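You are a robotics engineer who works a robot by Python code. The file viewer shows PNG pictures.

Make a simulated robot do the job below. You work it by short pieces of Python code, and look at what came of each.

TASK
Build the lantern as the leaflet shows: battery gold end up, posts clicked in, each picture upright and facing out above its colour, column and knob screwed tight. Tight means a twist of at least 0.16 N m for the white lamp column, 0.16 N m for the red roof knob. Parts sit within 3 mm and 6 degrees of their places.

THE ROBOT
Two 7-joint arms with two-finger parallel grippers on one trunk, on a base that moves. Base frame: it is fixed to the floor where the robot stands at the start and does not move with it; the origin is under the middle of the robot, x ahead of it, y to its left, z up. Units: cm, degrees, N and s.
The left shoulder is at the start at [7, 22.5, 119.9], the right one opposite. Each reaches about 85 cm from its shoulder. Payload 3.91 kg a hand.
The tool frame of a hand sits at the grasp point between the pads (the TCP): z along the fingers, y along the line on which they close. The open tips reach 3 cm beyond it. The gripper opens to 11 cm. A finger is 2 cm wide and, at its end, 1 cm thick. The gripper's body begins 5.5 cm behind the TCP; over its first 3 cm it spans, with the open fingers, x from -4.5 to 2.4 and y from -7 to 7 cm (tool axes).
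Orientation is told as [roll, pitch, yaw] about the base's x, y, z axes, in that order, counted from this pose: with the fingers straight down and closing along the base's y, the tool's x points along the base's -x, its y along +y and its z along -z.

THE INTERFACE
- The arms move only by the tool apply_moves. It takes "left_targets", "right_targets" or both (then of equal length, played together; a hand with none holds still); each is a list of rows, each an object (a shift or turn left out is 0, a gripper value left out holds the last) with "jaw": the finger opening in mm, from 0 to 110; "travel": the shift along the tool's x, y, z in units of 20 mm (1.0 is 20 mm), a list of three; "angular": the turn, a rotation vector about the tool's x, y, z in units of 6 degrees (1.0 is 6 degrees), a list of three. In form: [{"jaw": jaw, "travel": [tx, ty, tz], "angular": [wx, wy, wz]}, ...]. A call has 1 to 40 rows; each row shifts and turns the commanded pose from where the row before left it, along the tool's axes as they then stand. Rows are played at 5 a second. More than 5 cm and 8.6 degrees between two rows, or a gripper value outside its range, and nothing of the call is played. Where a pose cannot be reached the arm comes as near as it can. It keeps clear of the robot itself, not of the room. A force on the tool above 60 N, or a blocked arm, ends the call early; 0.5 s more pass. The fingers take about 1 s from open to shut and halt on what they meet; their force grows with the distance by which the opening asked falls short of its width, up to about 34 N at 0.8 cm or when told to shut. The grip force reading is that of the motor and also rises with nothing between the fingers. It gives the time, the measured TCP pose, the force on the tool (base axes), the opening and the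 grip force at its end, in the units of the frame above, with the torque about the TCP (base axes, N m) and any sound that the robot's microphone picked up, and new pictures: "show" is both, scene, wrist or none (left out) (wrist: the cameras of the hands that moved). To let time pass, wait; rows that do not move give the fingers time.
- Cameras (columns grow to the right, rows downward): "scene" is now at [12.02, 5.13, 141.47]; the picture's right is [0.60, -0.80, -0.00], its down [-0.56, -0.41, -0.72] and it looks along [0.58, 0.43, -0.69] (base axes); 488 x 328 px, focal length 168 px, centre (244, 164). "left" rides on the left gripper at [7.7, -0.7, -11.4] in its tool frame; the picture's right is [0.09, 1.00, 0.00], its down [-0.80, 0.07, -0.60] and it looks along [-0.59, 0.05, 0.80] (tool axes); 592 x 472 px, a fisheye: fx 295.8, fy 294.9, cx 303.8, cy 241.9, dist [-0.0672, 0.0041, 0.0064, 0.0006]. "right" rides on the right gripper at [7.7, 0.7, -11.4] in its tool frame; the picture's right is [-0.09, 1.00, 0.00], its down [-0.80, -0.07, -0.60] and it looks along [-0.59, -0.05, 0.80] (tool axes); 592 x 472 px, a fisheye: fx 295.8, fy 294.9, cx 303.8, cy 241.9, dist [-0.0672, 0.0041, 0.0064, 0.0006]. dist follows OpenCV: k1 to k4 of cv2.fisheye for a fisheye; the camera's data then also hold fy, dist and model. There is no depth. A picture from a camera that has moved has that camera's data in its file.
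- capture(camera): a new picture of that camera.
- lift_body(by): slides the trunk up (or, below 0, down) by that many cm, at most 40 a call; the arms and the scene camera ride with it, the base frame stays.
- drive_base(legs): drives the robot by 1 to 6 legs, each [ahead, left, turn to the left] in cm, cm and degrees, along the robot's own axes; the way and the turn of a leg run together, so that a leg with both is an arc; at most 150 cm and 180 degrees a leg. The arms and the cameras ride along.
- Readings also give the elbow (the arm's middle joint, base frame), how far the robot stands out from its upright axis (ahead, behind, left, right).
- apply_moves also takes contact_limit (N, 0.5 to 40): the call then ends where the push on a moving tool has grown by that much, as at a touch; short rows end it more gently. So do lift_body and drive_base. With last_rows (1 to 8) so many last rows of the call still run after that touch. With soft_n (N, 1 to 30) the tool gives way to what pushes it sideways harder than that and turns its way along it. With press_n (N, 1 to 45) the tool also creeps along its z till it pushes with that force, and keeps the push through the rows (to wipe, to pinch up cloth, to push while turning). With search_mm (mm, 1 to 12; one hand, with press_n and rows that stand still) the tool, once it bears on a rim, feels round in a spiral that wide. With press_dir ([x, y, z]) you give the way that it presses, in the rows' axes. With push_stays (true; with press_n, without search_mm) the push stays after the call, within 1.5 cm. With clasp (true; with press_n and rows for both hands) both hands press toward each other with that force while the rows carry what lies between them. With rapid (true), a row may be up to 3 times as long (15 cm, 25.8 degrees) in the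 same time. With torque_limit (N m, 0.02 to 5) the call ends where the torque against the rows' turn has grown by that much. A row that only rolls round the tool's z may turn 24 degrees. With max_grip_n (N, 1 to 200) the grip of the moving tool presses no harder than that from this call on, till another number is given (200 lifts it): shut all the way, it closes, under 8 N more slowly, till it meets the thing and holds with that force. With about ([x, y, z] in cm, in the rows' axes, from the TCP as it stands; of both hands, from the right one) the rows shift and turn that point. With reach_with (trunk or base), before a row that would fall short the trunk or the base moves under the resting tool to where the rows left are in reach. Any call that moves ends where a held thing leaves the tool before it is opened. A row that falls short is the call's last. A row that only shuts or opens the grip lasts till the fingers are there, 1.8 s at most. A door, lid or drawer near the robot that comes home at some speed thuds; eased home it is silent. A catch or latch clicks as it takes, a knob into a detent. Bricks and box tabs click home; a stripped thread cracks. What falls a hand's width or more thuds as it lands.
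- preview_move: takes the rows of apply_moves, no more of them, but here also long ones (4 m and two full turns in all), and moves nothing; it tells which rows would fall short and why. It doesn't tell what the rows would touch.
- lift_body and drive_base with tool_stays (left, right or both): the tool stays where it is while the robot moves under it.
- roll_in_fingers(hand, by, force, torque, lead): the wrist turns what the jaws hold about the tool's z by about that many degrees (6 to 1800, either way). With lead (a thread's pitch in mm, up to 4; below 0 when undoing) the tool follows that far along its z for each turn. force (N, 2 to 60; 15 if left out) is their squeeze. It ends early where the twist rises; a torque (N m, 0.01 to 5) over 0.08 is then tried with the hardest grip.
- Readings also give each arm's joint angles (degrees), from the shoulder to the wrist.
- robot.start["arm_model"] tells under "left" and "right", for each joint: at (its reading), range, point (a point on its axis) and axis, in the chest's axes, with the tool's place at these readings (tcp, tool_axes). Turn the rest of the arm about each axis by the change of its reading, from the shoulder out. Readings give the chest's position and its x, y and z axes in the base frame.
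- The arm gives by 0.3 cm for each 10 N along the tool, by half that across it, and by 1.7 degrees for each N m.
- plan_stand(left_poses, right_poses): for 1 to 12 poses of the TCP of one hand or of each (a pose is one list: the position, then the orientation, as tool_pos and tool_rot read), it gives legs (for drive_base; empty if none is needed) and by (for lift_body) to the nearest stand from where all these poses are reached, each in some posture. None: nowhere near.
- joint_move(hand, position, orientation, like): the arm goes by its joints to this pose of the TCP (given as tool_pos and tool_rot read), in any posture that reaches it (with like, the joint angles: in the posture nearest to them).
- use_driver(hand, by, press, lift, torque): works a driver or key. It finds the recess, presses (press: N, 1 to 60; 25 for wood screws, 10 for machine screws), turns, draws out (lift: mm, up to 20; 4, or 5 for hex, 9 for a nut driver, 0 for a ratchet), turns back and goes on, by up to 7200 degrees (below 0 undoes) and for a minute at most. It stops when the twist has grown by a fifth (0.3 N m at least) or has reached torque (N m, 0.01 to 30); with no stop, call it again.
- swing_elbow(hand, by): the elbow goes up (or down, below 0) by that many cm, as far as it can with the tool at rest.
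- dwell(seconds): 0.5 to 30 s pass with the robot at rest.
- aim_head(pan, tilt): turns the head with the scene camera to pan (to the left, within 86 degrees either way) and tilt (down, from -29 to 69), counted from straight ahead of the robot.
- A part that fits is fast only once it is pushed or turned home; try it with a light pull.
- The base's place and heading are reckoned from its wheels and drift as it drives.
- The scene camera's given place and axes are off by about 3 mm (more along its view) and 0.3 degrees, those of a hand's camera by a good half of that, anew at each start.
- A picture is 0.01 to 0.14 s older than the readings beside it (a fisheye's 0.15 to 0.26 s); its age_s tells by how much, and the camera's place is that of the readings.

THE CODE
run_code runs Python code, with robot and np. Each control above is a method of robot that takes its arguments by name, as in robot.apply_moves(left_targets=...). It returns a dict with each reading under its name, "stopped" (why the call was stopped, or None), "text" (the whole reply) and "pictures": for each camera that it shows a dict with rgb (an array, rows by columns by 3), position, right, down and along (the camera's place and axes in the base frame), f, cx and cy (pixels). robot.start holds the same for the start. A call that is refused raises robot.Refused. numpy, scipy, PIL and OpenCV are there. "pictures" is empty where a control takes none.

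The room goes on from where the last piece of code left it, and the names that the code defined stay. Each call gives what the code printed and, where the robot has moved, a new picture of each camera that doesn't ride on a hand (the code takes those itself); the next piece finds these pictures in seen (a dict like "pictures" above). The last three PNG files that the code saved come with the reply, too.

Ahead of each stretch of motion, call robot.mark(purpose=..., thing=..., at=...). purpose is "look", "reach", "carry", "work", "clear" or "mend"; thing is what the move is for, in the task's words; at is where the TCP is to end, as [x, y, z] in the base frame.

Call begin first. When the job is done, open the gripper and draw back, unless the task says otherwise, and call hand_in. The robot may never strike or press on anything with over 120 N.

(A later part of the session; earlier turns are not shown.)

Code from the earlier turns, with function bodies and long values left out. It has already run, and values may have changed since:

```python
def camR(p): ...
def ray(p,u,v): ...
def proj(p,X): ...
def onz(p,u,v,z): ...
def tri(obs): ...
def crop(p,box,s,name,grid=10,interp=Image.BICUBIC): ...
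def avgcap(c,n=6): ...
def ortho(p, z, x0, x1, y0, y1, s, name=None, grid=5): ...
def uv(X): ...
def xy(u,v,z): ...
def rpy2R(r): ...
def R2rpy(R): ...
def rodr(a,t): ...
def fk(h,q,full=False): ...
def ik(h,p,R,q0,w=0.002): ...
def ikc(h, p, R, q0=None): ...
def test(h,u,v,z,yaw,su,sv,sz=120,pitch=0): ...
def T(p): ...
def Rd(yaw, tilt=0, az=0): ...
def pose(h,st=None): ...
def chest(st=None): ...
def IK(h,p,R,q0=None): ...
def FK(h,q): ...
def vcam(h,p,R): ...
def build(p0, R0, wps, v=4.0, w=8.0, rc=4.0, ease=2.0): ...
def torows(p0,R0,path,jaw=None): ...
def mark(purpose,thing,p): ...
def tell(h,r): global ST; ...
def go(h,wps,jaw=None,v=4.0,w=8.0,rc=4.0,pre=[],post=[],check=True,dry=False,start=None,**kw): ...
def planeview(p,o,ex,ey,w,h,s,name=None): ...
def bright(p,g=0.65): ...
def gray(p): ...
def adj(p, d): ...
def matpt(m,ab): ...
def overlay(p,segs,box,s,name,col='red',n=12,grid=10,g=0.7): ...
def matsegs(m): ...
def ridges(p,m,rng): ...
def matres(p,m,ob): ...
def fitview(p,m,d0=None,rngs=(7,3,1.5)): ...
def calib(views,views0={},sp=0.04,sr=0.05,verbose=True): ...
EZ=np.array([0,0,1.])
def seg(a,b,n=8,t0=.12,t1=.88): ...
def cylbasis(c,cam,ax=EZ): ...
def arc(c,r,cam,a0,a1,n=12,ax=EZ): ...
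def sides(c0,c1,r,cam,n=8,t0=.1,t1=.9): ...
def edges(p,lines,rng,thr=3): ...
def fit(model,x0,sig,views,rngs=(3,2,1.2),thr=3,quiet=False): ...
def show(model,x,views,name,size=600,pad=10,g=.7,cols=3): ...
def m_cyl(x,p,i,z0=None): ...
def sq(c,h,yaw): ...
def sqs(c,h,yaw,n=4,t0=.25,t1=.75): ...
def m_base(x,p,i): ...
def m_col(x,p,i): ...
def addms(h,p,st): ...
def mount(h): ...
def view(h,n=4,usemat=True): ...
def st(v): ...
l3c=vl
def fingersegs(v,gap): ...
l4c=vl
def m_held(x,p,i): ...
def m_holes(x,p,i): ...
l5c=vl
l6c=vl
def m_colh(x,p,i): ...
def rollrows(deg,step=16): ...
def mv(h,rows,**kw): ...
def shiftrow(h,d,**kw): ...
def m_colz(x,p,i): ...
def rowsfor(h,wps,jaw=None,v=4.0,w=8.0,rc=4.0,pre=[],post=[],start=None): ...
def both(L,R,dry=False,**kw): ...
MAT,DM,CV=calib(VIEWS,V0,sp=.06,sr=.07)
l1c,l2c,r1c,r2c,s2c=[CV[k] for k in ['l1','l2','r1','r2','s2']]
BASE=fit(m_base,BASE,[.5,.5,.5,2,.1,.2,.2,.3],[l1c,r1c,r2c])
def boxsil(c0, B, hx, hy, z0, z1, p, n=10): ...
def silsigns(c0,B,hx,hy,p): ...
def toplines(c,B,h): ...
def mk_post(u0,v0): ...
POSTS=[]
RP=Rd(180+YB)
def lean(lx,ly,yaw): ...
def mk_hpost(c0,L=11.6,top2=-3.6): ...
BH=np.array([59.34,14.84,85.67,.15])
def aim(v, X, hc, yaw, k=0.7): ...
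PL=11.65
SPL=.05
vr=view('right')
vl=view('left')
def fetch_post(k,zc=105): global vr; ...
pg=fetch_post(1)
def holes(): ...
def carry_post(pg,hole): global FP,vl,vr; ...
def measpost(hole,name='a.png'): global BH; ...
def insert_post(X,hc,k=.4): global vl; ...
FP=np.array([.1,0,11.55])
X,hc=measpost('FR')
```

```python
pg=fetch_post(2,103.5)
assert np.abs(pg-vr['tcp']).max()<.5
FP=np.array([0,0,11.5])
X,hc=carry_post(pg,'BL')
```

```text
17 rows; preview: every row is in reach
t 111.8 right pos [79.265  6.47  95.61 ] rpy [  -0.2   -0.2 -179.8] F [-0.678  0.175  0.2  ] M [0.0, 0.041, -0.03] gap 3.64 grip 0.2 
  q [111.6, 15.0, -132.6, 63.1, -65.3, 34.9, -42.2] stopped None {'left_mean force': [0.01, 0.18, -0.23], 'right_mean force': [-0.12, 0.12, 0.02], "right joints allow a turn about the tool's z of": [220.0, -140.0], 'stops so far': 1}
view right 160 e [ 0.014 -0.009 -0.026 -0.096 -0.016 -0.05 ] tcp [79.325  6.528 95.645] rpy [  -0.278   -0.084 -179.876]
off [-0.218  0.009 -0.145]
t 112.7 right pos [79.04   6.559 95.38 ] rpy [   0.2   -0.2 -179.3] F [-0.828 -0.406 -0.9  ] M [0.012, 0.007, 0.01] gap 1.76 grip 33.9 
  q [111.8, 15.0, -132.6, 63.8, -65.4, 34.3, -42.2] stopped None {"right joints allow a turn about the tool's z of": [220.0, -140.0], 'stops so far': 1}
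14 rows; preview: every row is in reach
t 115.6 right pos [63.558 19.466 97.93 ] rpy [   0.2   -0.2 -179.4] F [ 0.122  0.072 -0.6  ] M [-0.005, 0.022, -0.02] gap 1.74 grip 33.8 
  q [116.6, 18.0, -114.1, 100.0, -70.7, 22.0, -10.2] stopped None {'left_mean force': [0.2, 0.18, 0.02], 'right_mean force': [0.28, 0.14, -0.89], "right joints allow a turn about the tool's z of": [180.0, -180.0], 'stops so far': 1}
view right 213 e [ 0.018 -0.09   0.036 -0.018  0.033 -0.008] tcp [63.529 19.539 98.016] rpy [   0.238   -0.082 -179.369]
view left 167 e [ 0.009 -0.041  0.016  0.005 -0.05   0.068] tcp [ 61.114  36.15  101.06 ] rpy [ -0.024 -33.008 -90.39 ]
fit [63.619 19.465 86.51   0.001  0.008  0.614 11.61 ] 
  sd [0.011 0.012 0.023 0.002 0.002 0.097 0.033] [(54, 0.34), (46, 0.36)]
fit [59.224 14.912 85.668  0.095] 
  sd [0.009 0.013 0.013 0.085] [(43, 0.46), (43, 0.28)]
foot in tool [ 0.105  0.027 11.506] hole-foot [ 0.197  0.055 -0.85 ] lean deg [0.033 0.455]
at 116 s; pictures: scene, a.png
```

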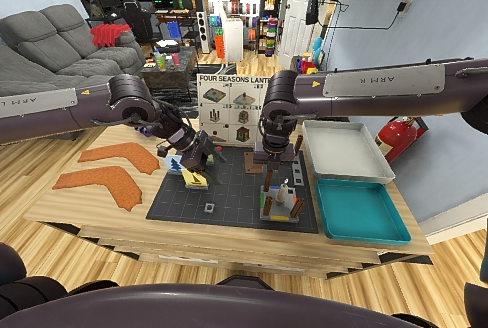

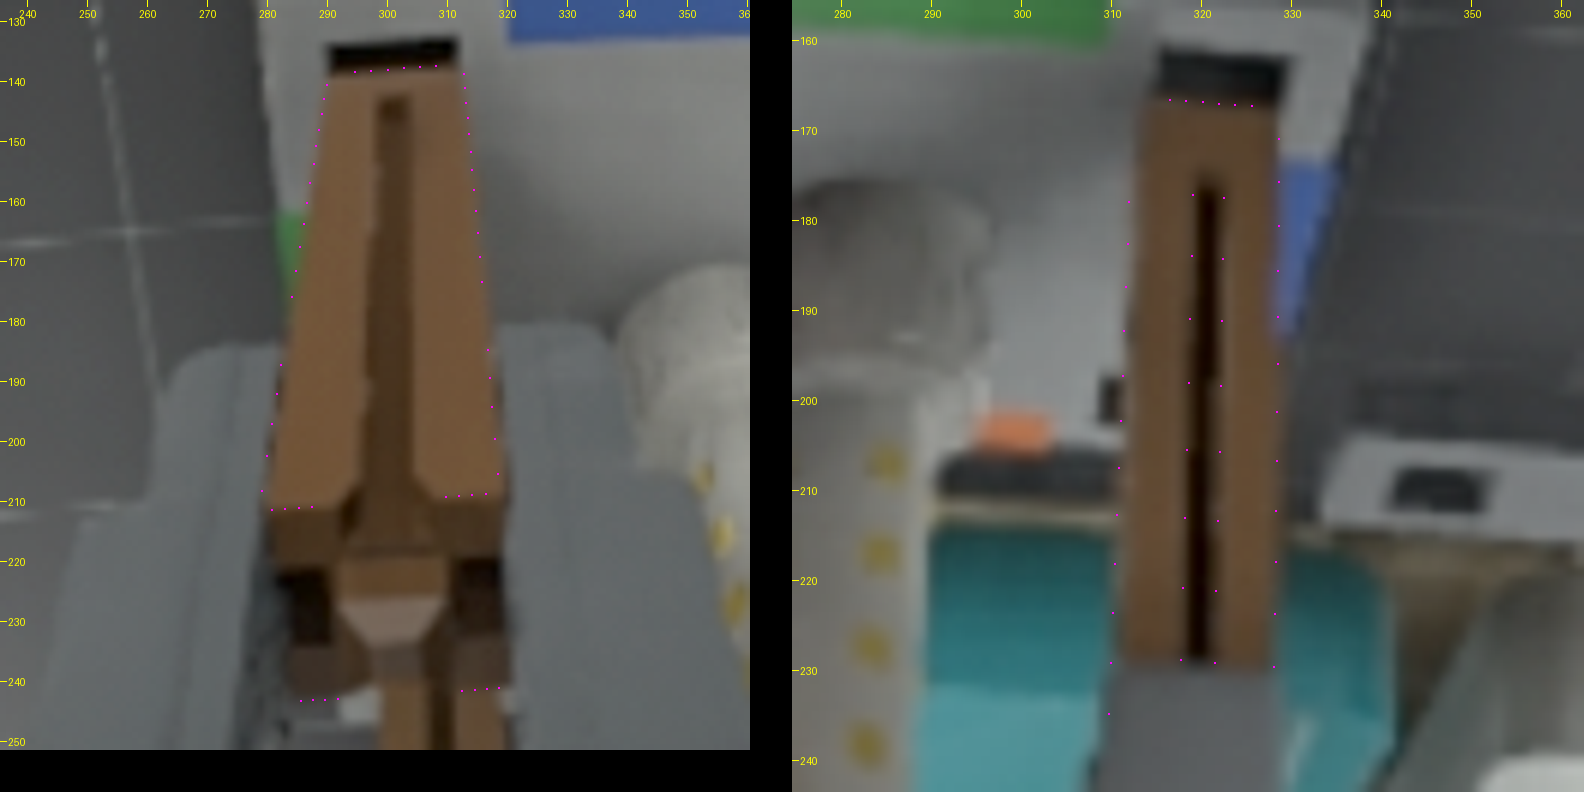

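```python
def m_strips(x,p,i):
    L=[]
    for k in range(4):
        B=rodr(EZ,np.radians(x[3]+90*k));c=np.array(x[:3])+EZ*x[7]
        L+=[seg(c+B@[x[4],-x[5],0],c+B@[x[4],x[5],0],10)]+[seg(c+B@[x[4],s*x[5],0],c+B@[x[6],s*x[5],0],4,.25,.75) for s in(1,-1)]
    return L
SP=fit(m_strips,[*BASE[:4],5.15,3.1,6.3,.02],[.01,.01,.005,.05,.2,.2,.001,.1],[l1c,r1c,r2c,l5c]);show(m_strips,SP,[r2c,l5c],'a.png')
def m_bs(x,p,i): return m_strips(np.r_[x[:4],SP[4:]],p,i)
for v in(vr,vl): fit(m_bs,BH,[.1,.1,.01,.5],[v])
def m_bsh(x,p,i):
    L=m_bs(x,p,i)
    for c in sq(x[:3],4.6,x[3])[:2]: L+=sqs(c,.9,x[3])
    return L
BH=fit(m_bsh,BH,[.1,.1,.01,.5],[vr,vl]);show(m_bsh,BH,[vr,vl],'b.png',size=800)
hc=holes()['BL'];print(hc-X[:3])
```

```text
fit [59.381 14.851 85.669  0.354  5.312  2.993  6.3   -0.002] 
  sd [0.004 0.004 0.005 0.035 0.004 0.005 0.001 0.009] [(71, 0.18), (59, 0.18), (72, 0.16), (62, 0.21)]
fit [59.229 14.912 85.667  0.131] 
  sd [0.009 0.01  0.01  0.094] [(48, 0.11)]
fit [59.222 14.963 85.666  0.041] 
  sd [0.013 0.027 0.01  0.138] [(47, 0.35)]
fit [59.226 14.912 85.662  0.12 ] 
  sd [0.006 0.008 0.008 0.064] [(75, 0.19), (67, 0.32)]
[ 0.198  0.056 -0.85 ]
at 116 s; pictures: a.png, b.png
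```

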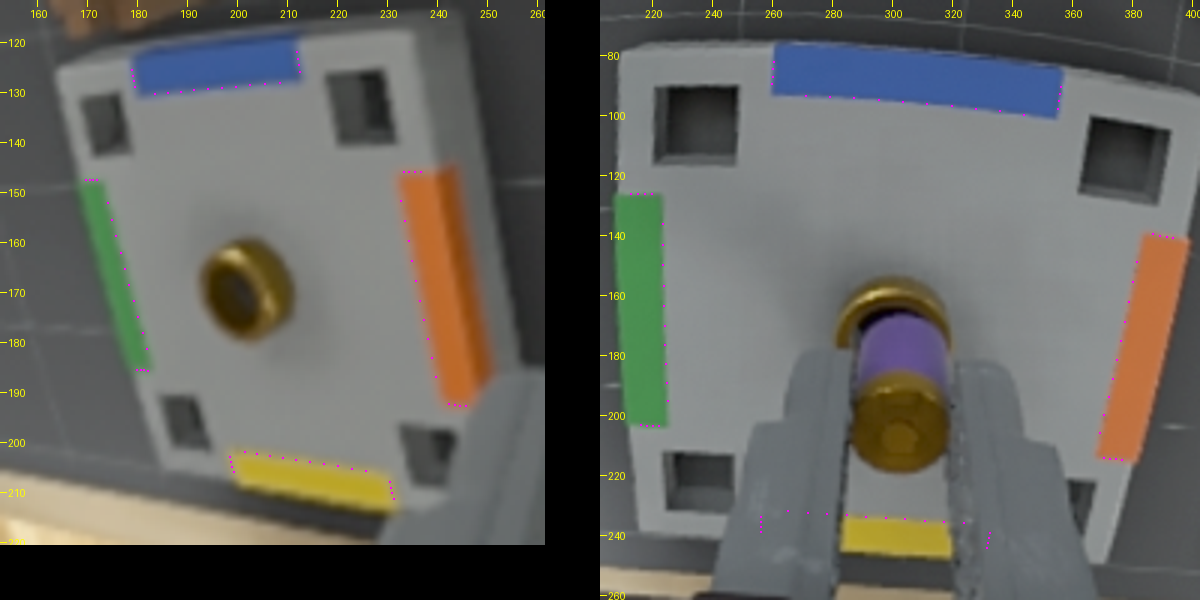

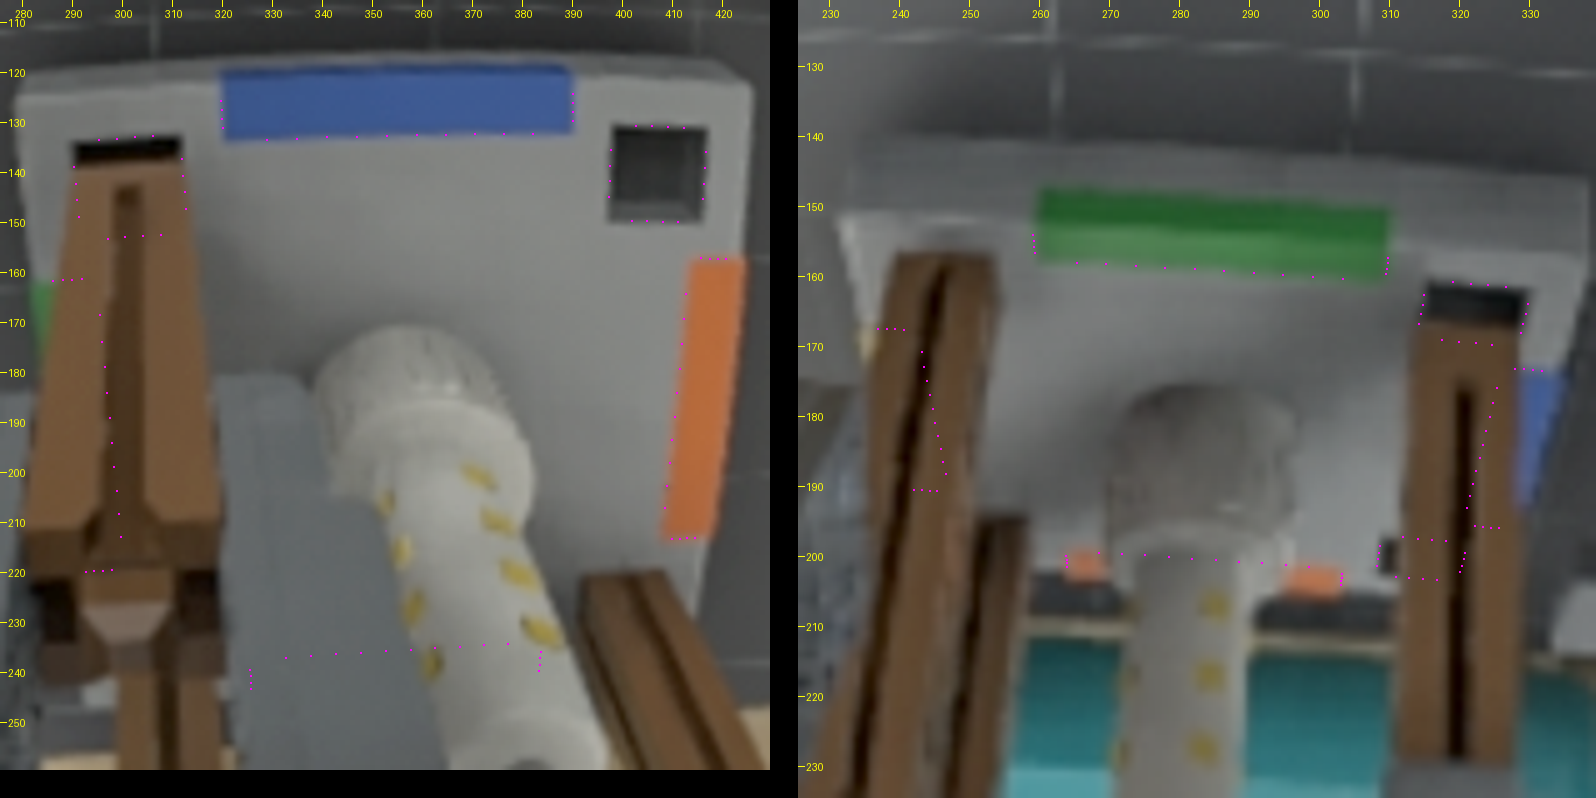

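```python
m_holes_old=m_holes;m_holes=m_bsh
def insert_post(X,hc,k=.5):
    global vl
    pg,Rg=aim(vr,X,hc,BH[3],k);print(pg,R2rpy(Rg))
    mark('carry','posts',pg-[0,0,1.1])
    r=go('right',[(pg+[0,0,.65],Rg,.2),(pg-[0,0,1.4],Rg)],v=.3,start=st(vr),contact_limit=5)
    d=pg[2]-r['right_tool_pos'][2];print('depth',d)
    if d>.5:
        mark('work','posts',pg-[0,0,1.1])
        r=mv('right',[{}]*4,press_n=12)
        r=mv('right',[{'travel':[0,0,-.15]}]*2+[{},{}],contact_limit=19)
    vl=view('left');crop(bright(vl),(220,135,350,270),8,'b.png')
insert_post(X,hc)
```

```text
[63.724 19.551 97.166] [   0.011   -0.063 -179.862]
10 rows; preview: every row is in reach
t 117.5 right pos [63.681 19.383 97.19 ] rpy [  -0.3    0.3 -179.7] F [ 0.896 -0.129 -0.9  ] M [-0.041, 0.0, 0.01] gap 1.74 grip 34.1 
  q [115.4, 18.4, -114.4, 100.1, -69.7, 20.5, -9.8] stopped stopped in row 7 (right hand): the force on the tool changed by as much as was asked; the commanded pose now lies on the row's line, as far along as the tool got {"right joints allow a turn about the tool's z of": [180.0, -180.0], 'stops so far': 1, 'stopped in row 7 (right hand)': "the force on the tool changed by as much as was asked; the commanded pose now lies on the row's line, as far along as the tool got"}
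depth -0.02373221919899038
view left 164 e [ 0.057 -0.06   0.017  0.009 -0.029  0.059] tcp [ 61.154  36.151 101.035] rpy [ -0.027 -32.997 -90.372]
at 117 s; pictures: scene, b.png
```

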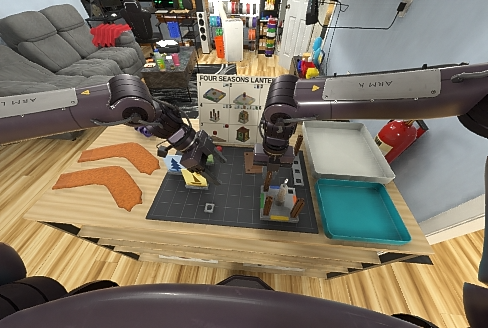

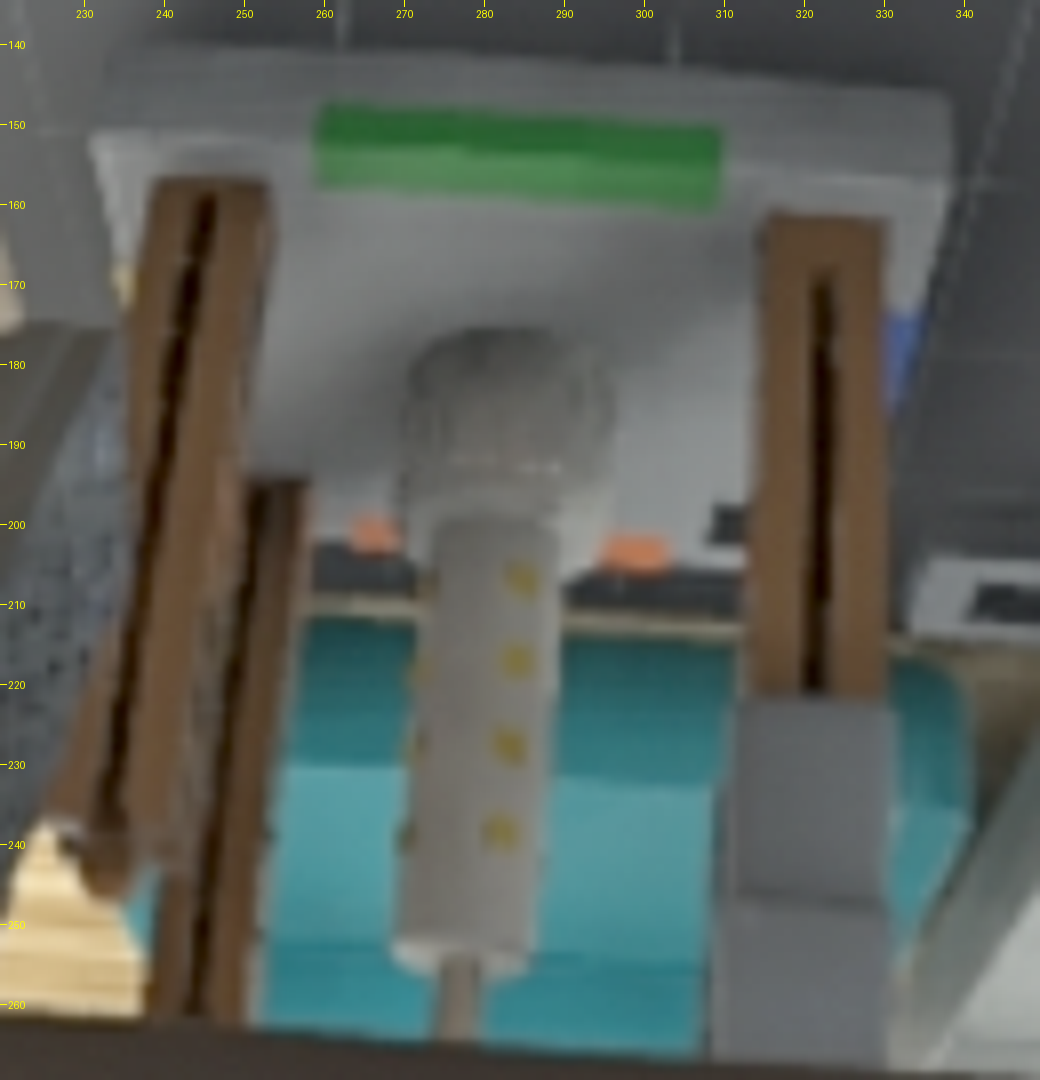

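```python
vr=view('right');FP=np.array([.1,.02,11.5]);X,hc=measpost('BL')
print('by tool',vr['tcp']+vr['R']@FP-hc)
```

```text
view right 215 e [ 0.043 -0.108  0.037 -0.14   0.031 -0.001] tcp [63.716 19.506 97.078] rpy [  -0.255    0.216 -179.849]
fit [63.851 19.514 85.632 -0.002  0.002  0.148 11.583] 
  sd [0.011 0.012 0.023 0.002 0.002 0.097 0.033] [(53, 0.36), (46, 0.39)]
fit [59.228 14.912 85.65   0.058] 
  sd [0.007 0.008 0.011 0.064] [(70, 0.21), (71, 0.33)]
foot in tool [ 0.091  0.044 11.446] hole-foot [-0.028  0.004  0.028] lean deg [-0.107  0.093]
by tool [ 0.037  0.02  -0.082]
at 117 s; pictures: a.png
```

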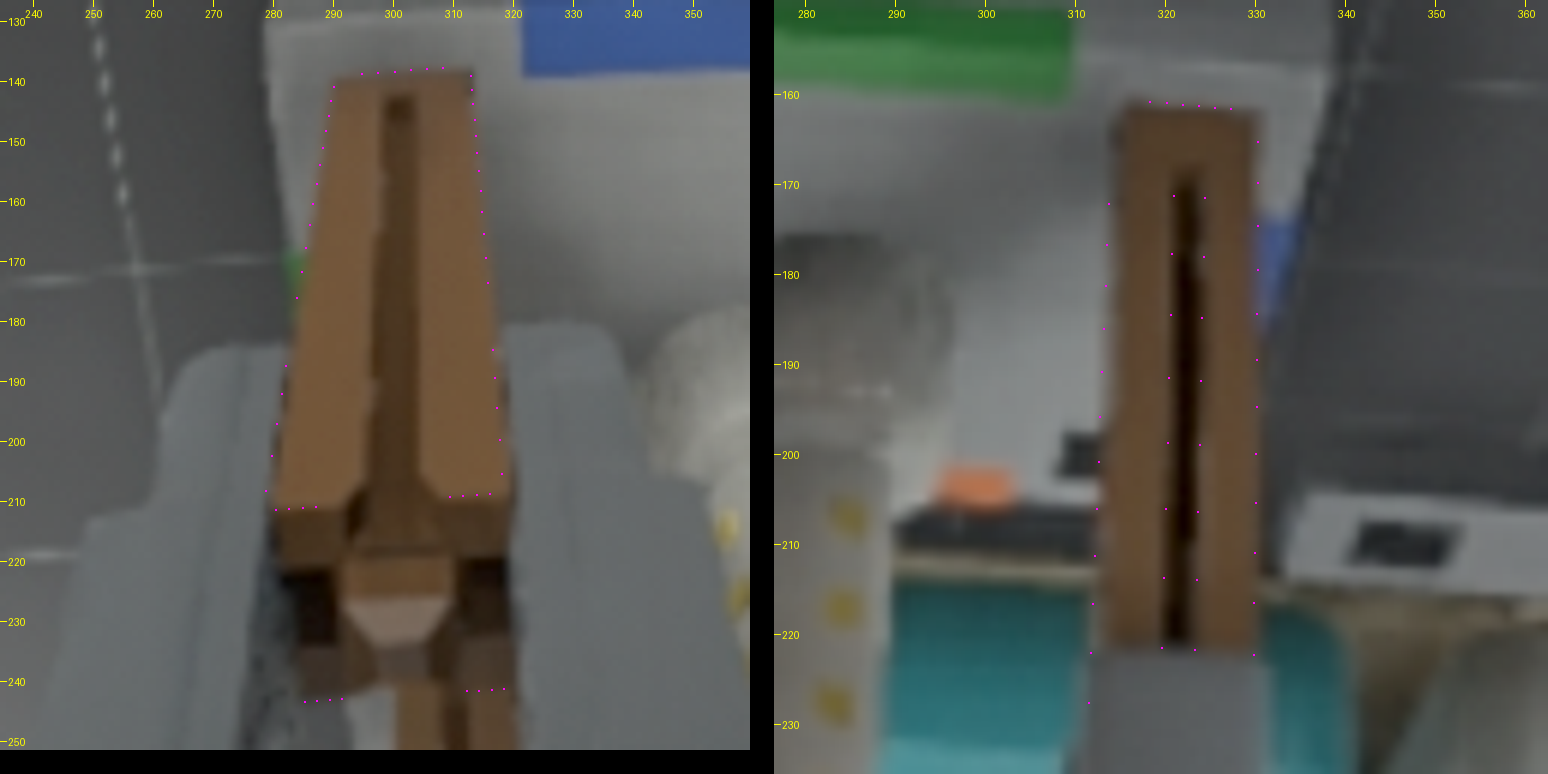

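```python
mark('work','posts',vr['tcp']-[0,0,1.05])
r=mv('right',[{}]*5,press_n=12,search_mm=1.5)
vl=view('left');crop(bright(vl),(220,135,350,270),8,'b.png')
```

```text
t 119.9 right pos [63.692 19.504 96.13 ] rpy [   0.     0.  -179.9] F [-0.487 -0.287  1.1  ] M [-0.022, 0.037, 0.01] gap 1.74 grip 34.2 
  q [114.1, 17.8, -114.9, 99.4, -69.3, 19.6, -9.9] stopped stopped in row 5 (right hand): it sank and bears again, or is held from two sides; the commanded pose is now the measured one {'left_mean force': [0.02, -0.18, 0.0], 'right_mean force': [-0.86, -0.88, 3.41], "right joints allow a turn about the tool's z of": [180.0, -180.0], 'the right tool went since the first touch': [0.02, 0.0, -0.08], 'heard': 'snap', 'stops so far': 1, 'stopped in row 5 (right hand)': 'it sank and bears again, or is held from two sides; the commanded pose is now the measured one'}
view left 167 e [ 0.016 -0.064  0.012  0.002 -0.036  0.068] tcp [ 61.118  36.15  101.026] rpy [ -0.027 -33.005 -90.388]
at 120 s; pictures: scene, b.png
```

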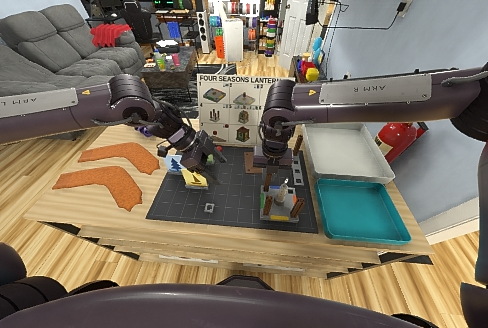

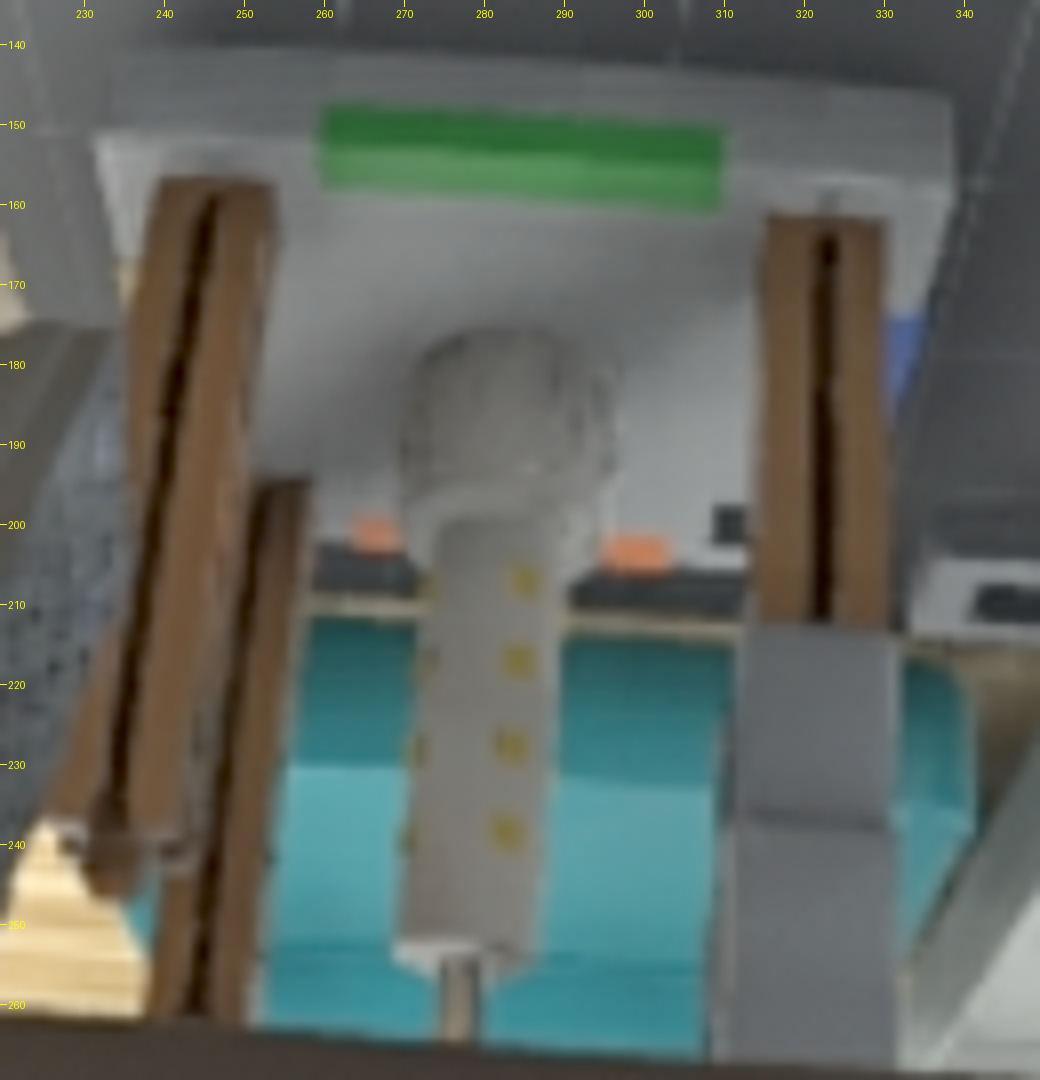

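```python
r=mv('right',[{'travel':[0,0,-.1]},{},{}],contact_limit=9)
s0c=CV['s0']
print('TL',tri([(l2c,480,125),(s2c,196,73)]),'BR',tri([(l2c,268,226),(s2c,285,146),(l1c,84,278)]),'TR',tri([(s2c,294.5,76.5),(l1c,72,389)]))
```

```text
t 120.6 right pos [63.714 19.509 96.13 ] rpy [  0.   0. 180.] F [-3.489  0.489 -3.1  ] M [0.029, -0.049, -0.07] gap 1.74 grip 34.4 
  q [114.1, 17.9, -114.9, 99.4, -69.3, 19.6, -9.8] stopped None {'left_mean force': [-0.44, 0.42, 0.2], 'right_mean force': [-2.87, 0.02, -3.76], "right joints allow a turn about the tool's z of": [180.0, -180.0], 'stops so far': 1}
TL (array([105.972,  52.445, 106.379]), [2.07, 2.07]) BR (array([90.08 ,  9.935, 83.362]), [0.16, 0.07, 0.18]) TR (array([104.686,  10.098, 109.451]), [0.05, 0.05])
at 121 s; pictures: scene
```

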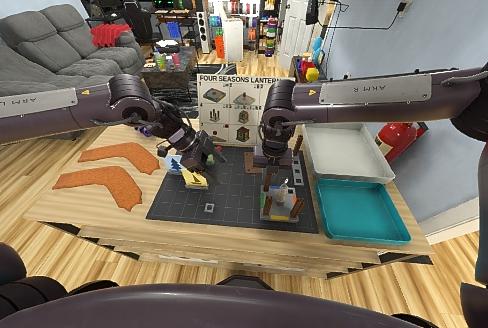

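```python
pg=fetch_post(3,103.5)
assert np.abs(pg-vr['tcp']).max()<.5
m=mk_post(83.9,6.6);P4=fit(m,POSTS[3],[.2,.2,.02,1,.01],[vr]);show(m,P4,[vr],'b.png')
assert np.abs(P4[:2]-pg[:2]).max()<.3
FP=np.array([0.05,0,11.5])
X,hc=carry_post(pg,'BR')
```

```text
17 rows; preview: every row is in reach
t 125.8 right pos [83.897  6.687 95.72 ] rpy [   0.     0.  -179.5] F [-0.122 -0.072  0.6  ] M [-0.01, 0.003, 0.0] gap 3.65 grip 0.0 
  q [104.4, 3.1, -139.4, 38.3, -67.9, 46.3, -52.3] stopped None {'left_mean force': [-0.05, -0.23, 0.1], 'right_mean force': [0.11, 0.02, 0.01], "right joints allow a turn about the tool's z of": [240.0, -130.0], 'stops so far': 1}
view right 115 e [-0.032 -0.112  0.087  0.037  0.126  0.026] tcp [84.012  6.63  95.651] rpy [   0.084    0.111 -179.507]
off [-0.106 -0.063 -0.151]
fit [83.849  6.564 95.504  0.043  0.908] 
  sd [0.015 0.005 0.02  0.315 0.004] [(47, 0.2)]
t 126.4 right pos [84.03   6.446 95.59 ] rpy [   0.1    0.  -179.5] F [ 1.177 -1.441  0.6  ] M [-0.056, -0.017, -0.02] gap 1.75 grip 33.9 
  q [104.3, 3.1, -139.5, 38.2, -67.8, 46.2, -52.3] stopped None {"right joints allow a turn about the tool's z of": [240.0, -130.0], 'stops so far': 1}
14 rows; preview: every row is in reach
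t 130.1 right pos [63.695 10.29  98.2  ] rpy [   0.1   -0.1 -179.9] F [ 0.599 -0.878 -0.9  ] M [0.015, 0.017, -0.01] gap 1.77 grip 33.9 
  q [121.0, 32.2, -120.4, 107.0, -70.2, 20.9, -18.6] stopped None {'left_mean force': [0.09, -0.15, 0.2], 'right_mean force': [0.34, -0.02, -0.28], "right joints allow a turn about the tool's z of": [190.0, -160.0], 'stops so far': 1}
view right 220 e [-0.073 -0.026  0.01  -0.01   0.02   0.014] tcp [63.734 10.301 98.064] rpy [   0.029   -0.084 -179.95 ]
view left 166 e [-0.004 -0.026  0.003 -0.007 -0.048  0.077] tcp [ 61.126  36.106 101.072] rpy [ -0.016 -32.996 -90.399]
fit [63.717 10.326 86.501  0.001 -0.008  0.031 11.626] 
  sd [0.015 0.011 0.034 0.002 0.002 0.098 0.04 ] [(52, 0.36), (37, 0.58)]
fit [59.25  14.935 85.653 -0.078] 
  sd [0.007 0.007 0.01  0.064] [(64, 0.24), (66, 0.3)]
foot in tool [-0.001 -0.03  11.562] hole-foot [ 0.127  0.003 -0.841] lean deg [ 0.061 -0.47 ]
at 130 s; pictures: scene, b.png, a.png
```

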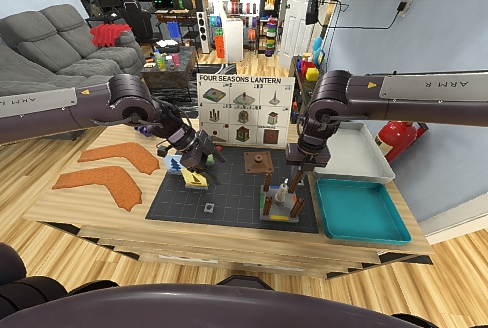

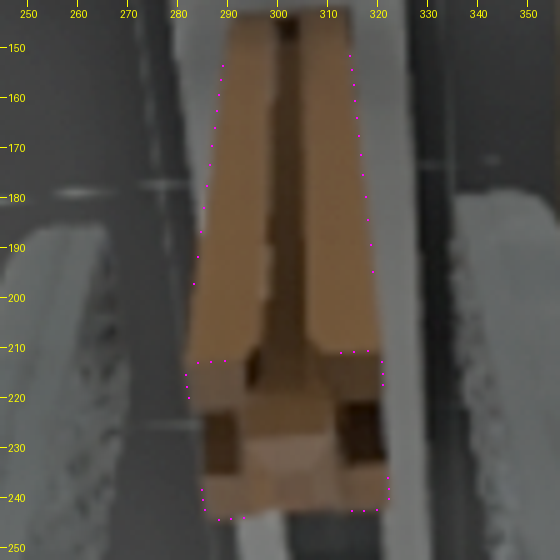

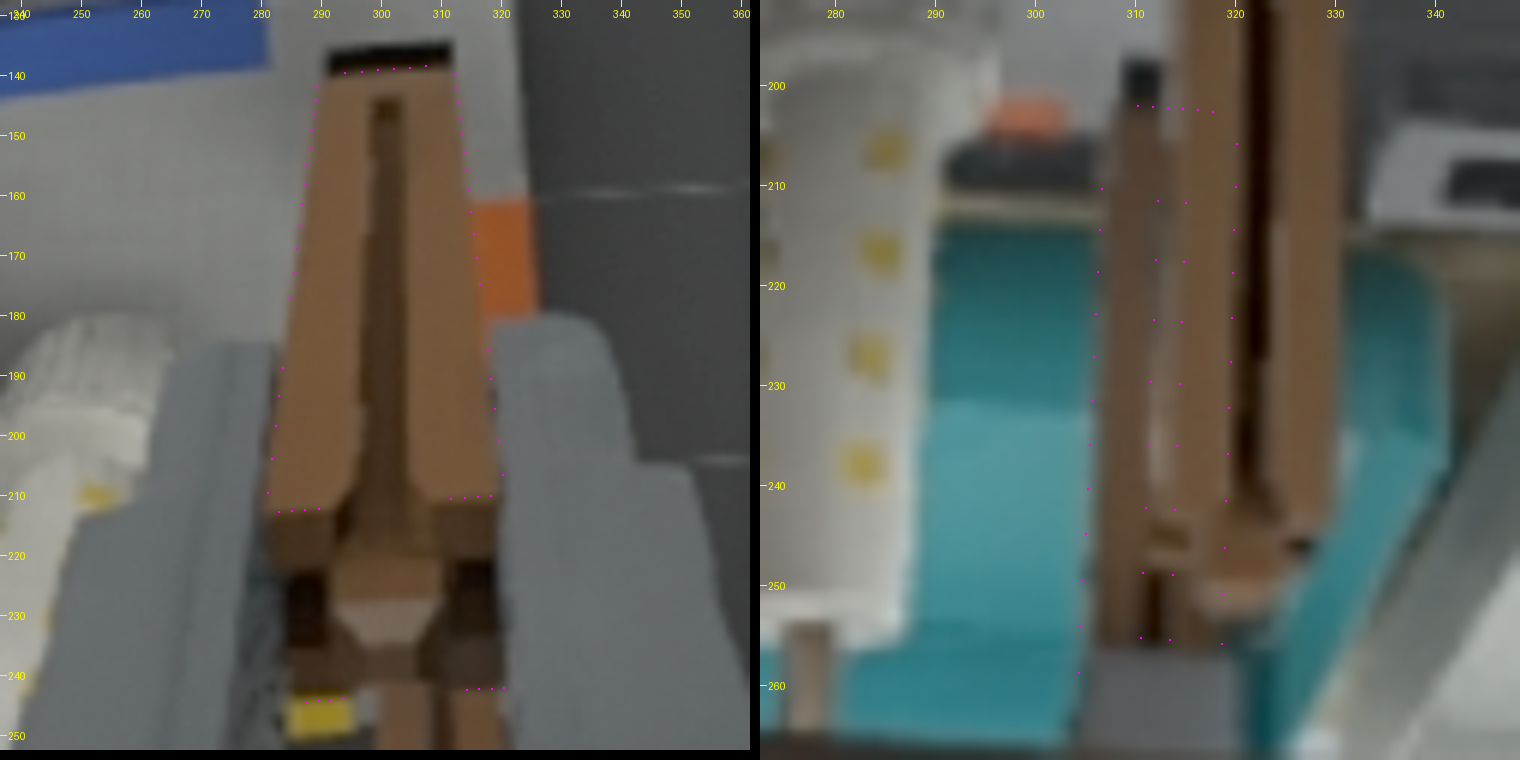

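```python
pg,Rg=aim(vr,X,hc,BH[3],.3);print(pg,R2rpy(Rg))
mark('carry','posts',pg-[0,0,1.1])
r=go('right',[(pg+[0,0,.65],Rg,.2),(pg-[0,0,1.4],Rg)],v=.3,start=st(vr),contact_limit=7)
d=pg[2]-r['right_tool_pos'][2];print('depth',d)
mark('work','posts',pg-[0,0,1.1])
if d>.5:
    r=mv('right',[{}]*4,press_n=12)
    r=mv('right',[{'travel':[0,0,-.15]}]*2+[{},{}],contact_limit=19)
else:
    r=mv('right',[{}]*5,press_n=12,search_mm=1.5)
    if pg[2]-r['right_tool_pos'][2]>.8: r=mv('right',[{'travel':[0,0,-.1]},{},{}],contact_limit=9)
vl=view('left');vr=view('right');crop(bright(vl),(220,135,350,270),8,'b.png');crop(bright(vr),(120,100,380,280),4,'a.png')
```

```text
[63.858 10.332 97.222] [  0.17   -0.066 179.941]
10 rows; preview: every row is in reach
t 132.7 right pos [63.795 10.316 96.13 ] rpy [   0.2   -0.1 -179.9] F [-2.674 -0.754 -1.4  ] M [-0.032, -0.085, 0.02] gap 1.77 grip 33.8 
  q [118.6, 31.7, -121.2, 106.2, -68.8, 18.7, -18.6] stopped stopped in row 10 (right hand): the force on the tool changed by as much as was asked; the commanded pose now lies on the row's line, as far along as the tool got {"right joints allow a turn about the tool's z of": [190.0, -160.0], 'heard': 'snap', 'stops so far': 1, 'stopped in row 10 (right hand)': "the force on the tool changed by as much as was asked; the commanded pose now lies on the row's line, as far along as the tool got"}
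depth 1.0923980797873156
t 133.7 right pos [63.805 10.313 96.13 ] rpy [   0.1   -0.1 -179.9] F [-3.133 -0.532 11.3  ] M [-0.087, 0.064, 0.08] gap 1.77 grip 34.0 
  q [118.3, 31.6, -121.2, 105.8, -68.8, 18.8, -19.0] stopped None {'left_mean force': [0.01, 0.04, -0.22], 'right_mean force': [-2.39, -2.88, 10.76], "right joints allow a turn about the tool's z of": [190.0, -160.0], 'stops so far': 1}
t 134.7 right pos [63.807 10.323 96.13 ] rpy [   0.1   -0.1 -179.9] F [-3.273  0.124 -1.7  ] M [-0.005, -0.019, 0.06] gap 1.77 grip 34.1 
  q [118.5, 31.8, -121.0, 106.3, -68.9, 18.7, -18.7] stopped None {'left_mean force': [-0.2, 0.01, 0.05], 'right_mean force': [-3.21, -1.26, -2.07], "right joints allow a turn about the tool's z of": [190.0, -160.0], 'stops so far': 1}
view left 166 e [-0.091 -0.089 -0.121  0.028  0.013  0.037] tcp [ 61.152  36.093 101.083] rpy [ -0.071 -32.961 -90.399]
view right 204 e [-0.051 -0.131 -0.05   0.007  0.016  0.035] tcp [63.915 10.354 96.125] rpy [   0.135   -0.08  -179.867]
at 135 s; pictures: scene, b.png, a.png
```

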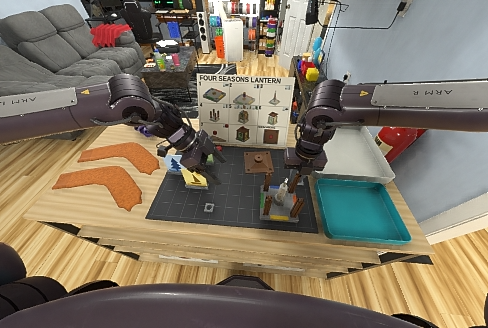

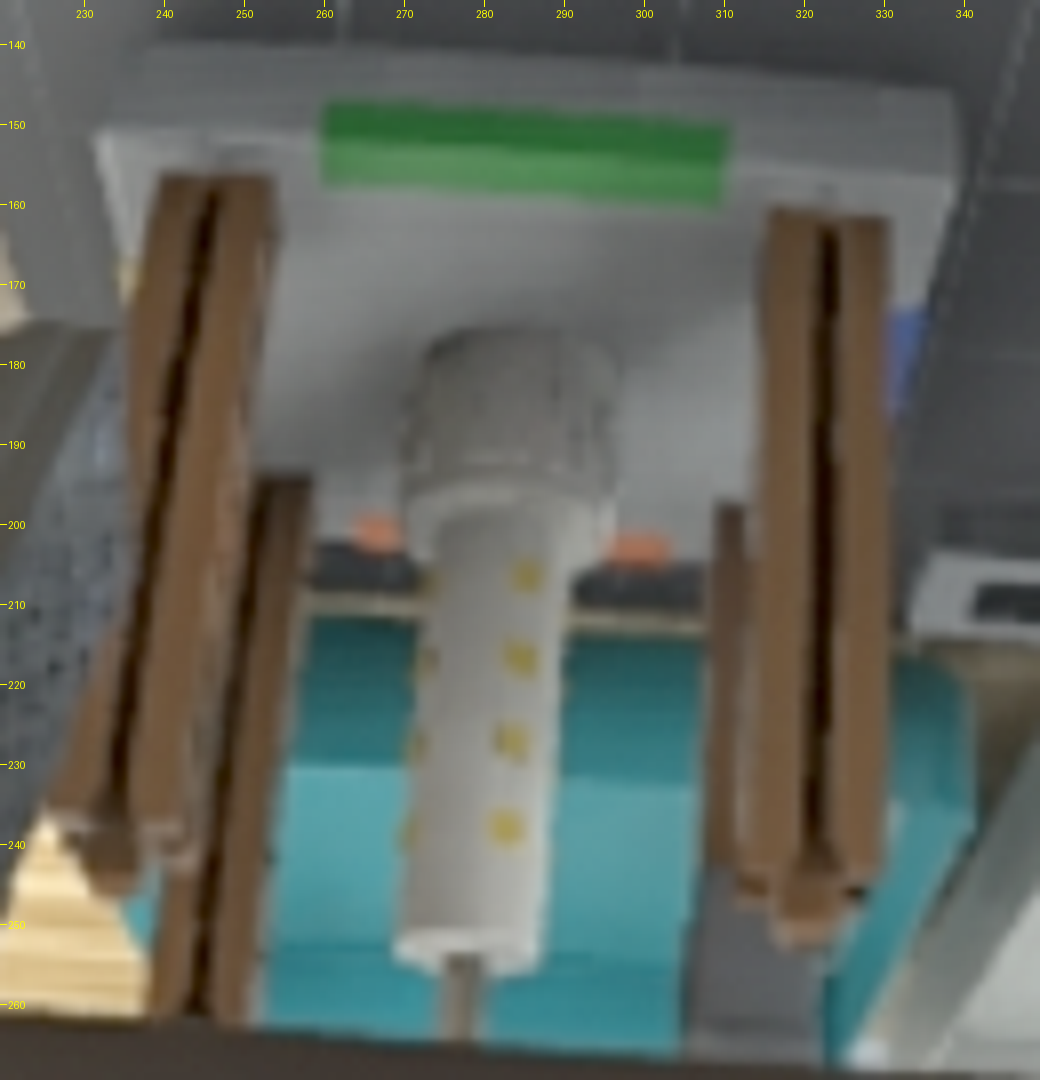

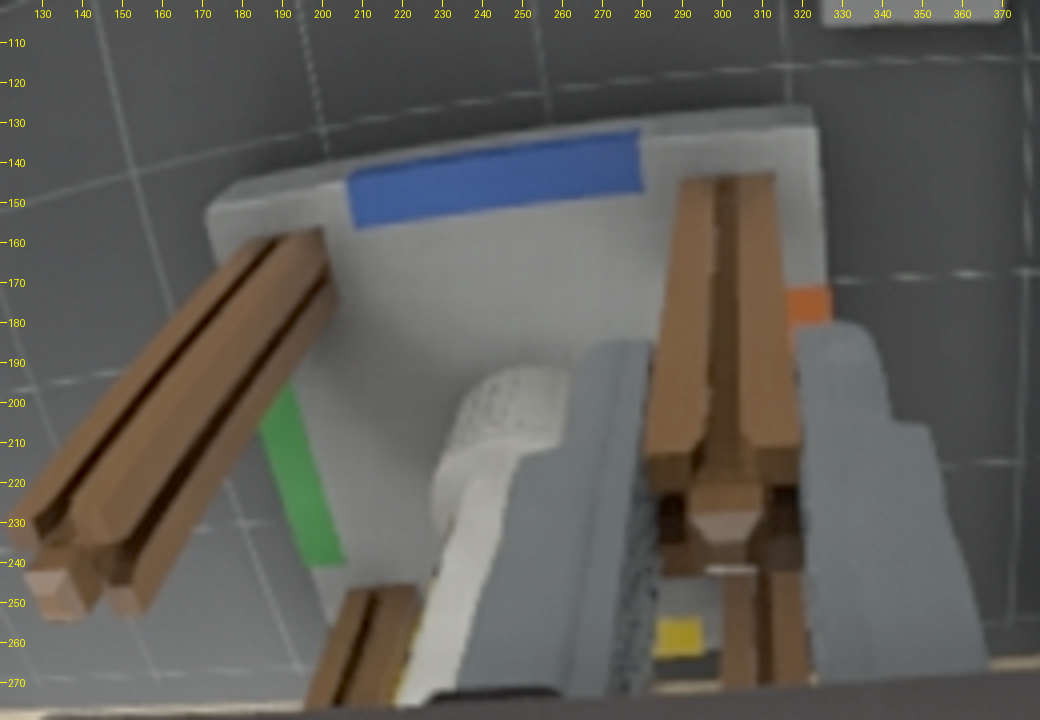

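```python
def boxedges(c,B,hx,hy,z0,z1,p,c_ref,B_ref,skipbottom=False,n=8):
    # silhouette edges of a box; which ones is decided from the reference pose
    zc=(z0+z1)/2;hs=np.array([hx,hy,(z1-z0)/2]);d=B_ref.T@(p['position']-c_ref)-[0,0,zc];L=[];hr=np.array([.15,4.1,hs[2]]) if hx<1 else np.round(hs,0)
    for ax in range(3):
        j,k=[a for a in range(3) if a!=ax]
        for sj in(1,-1):
            for sk in(1,-1):
                if (sj*d[j]>hr[j])!=(sk*d[k]>hr[k]):
                    if skipbottom and k==2 and sk==-1: continue
                    a=np.zeros(3);a[j]=sj*hs[j];a[k]=sk*hs[k];b=a.copy();a[ax]=-hs[ax];b[ax]=hs[ax];o=np.array([0,0,zc])
                    L.append(seg(c+B@(a+o),c+B@(b+o),2,.45,.55) if hs[ax]<1 else seg(c+B@(a+o),c+B@(b+o),n*2,.05,.95))
    return L
def mk_pic(x0):
    def m(x,p,i): return boxedges(np.array(x[:3]),lean(x[4],0,x[3]),x[5],x[6],-8.3,0,p,np.array(x0[:3]),np.eye(3),True)
    return m
PIC={}
for n,x0,vs,f in [('yellow',[64.3,45.85,93.9],[l2c,l6c,r2c,CV['l18']],'a.png'),('green',[76.35,45.9,93.9],[l2c,l3c,r2c],'b.png'),('blue',[70.3,55.3,93.9],[l2c,l1c,r2c,r1c],'d.png'),('orange',[84.4,55.5,93.9],[l2c,l3c,l4c],'c.png')]:
    x0=x0+[.35,0,.15,4.1];m=mk_pic(x0);print(n);PIC[n]=fit(m,x0,[.3,.3,.3,1,.02,.03,.1],vs[:4 if n=='blue' else 3],rngs=(4,3,2,1.2));show(m,PIC[n],vs[:3],f)
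look=np.array([[54.6,10.3,96.5],[54.6,19.5,96.5],[63.8,10.3,96.5],[63.8,19.5,96.5],[54.6,10.3,103],[59.2,15,102],[54.6,10.3,86],[63.8,10.3,86]])
for p,R in [((64,-6,100),Rd(180,25,90)),((62,-6,100),Rd(180,35,90)),((62,-6,101),Rd(170,35,95))]:
    c=vcam('right',p,R);print(IK('right',p,R),c['position'],proj(c,look).round().tolist())
```

```text
yellow
fit [64.19  45.817 94.393  0.32  -0.04   0.152  3.785] 
  sd [0.005 0.064 0.036 0.065 0.002 0.005 0.064] [(49, 0.4), (43, 0.27), (44, 0.27)]
green
fit [76.156 46.064 94.249  0.263  0.035  0.16   4.056] 
  sd [0.009 0.009 0.025 0.101 0.002 0.014 0.016] [(50, 0.12), (38, 0.15), (45, 0.21)]
blue
fit [70.081 55.523 94.273  0.24   0.038  0.183  4.007] 
  sd [0.012 0.011 0.026 0.159 0.003 0.01  0.012] [(33, 0.19), (30, 0.41), (43, 0.29), (37, 0.35)]
orange
fit [84.171 55.559 93.889  0.402  0.036  0.053  4.076] 
  sd [0.005 0.006 0.017 0.071 0.002 0.008 0.008] [(43, 0.13), (50, 0.52), (42, 0.25)]
(array([ 120.919,   67.92 , -120.657,   99.22 ,  -72.76 ,   32.148,  -56.287]), np.float64(0.0)) [ 71.73  -11.41  110.231] [[184.0, 260.0], [137.0, 243.0], [154.0, 180.0], [111.0, 177.0], [142.0, 302.0], [106.0, 246.0], [240.0, 209.0], [225.0, 139.0]]
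(array([ 114.585,   75.704, -113.843,  100.732,  -72.037,   37.132,  -59.721]), np.float64(0.0)) [ 69.73  -13.105 109.136] [[200.0, 231.0], [160.0, 212.0], [176.0, 147.0], [139.0, 145.0], [151.0, 266.0], [124.0, 209.0], [266.0, 187.0], [255.0, 115.0]]
(array([ 120.289,   72.36 , -119.912,   98.459,  -73.584,   41.115,  -49.828]), np.float64(0.0)) [ 70.05  -14.057 108.999] [[224.0, 233.0], [182.0, 222.0], [185.0, 158.0], [149.0, 162.0], [182.0, 275.0], [146.0, 226.0], [281.0, 180.0], [256.0, 113.0]]
at 135 s; pictures: b.png, d.png, c.png
```

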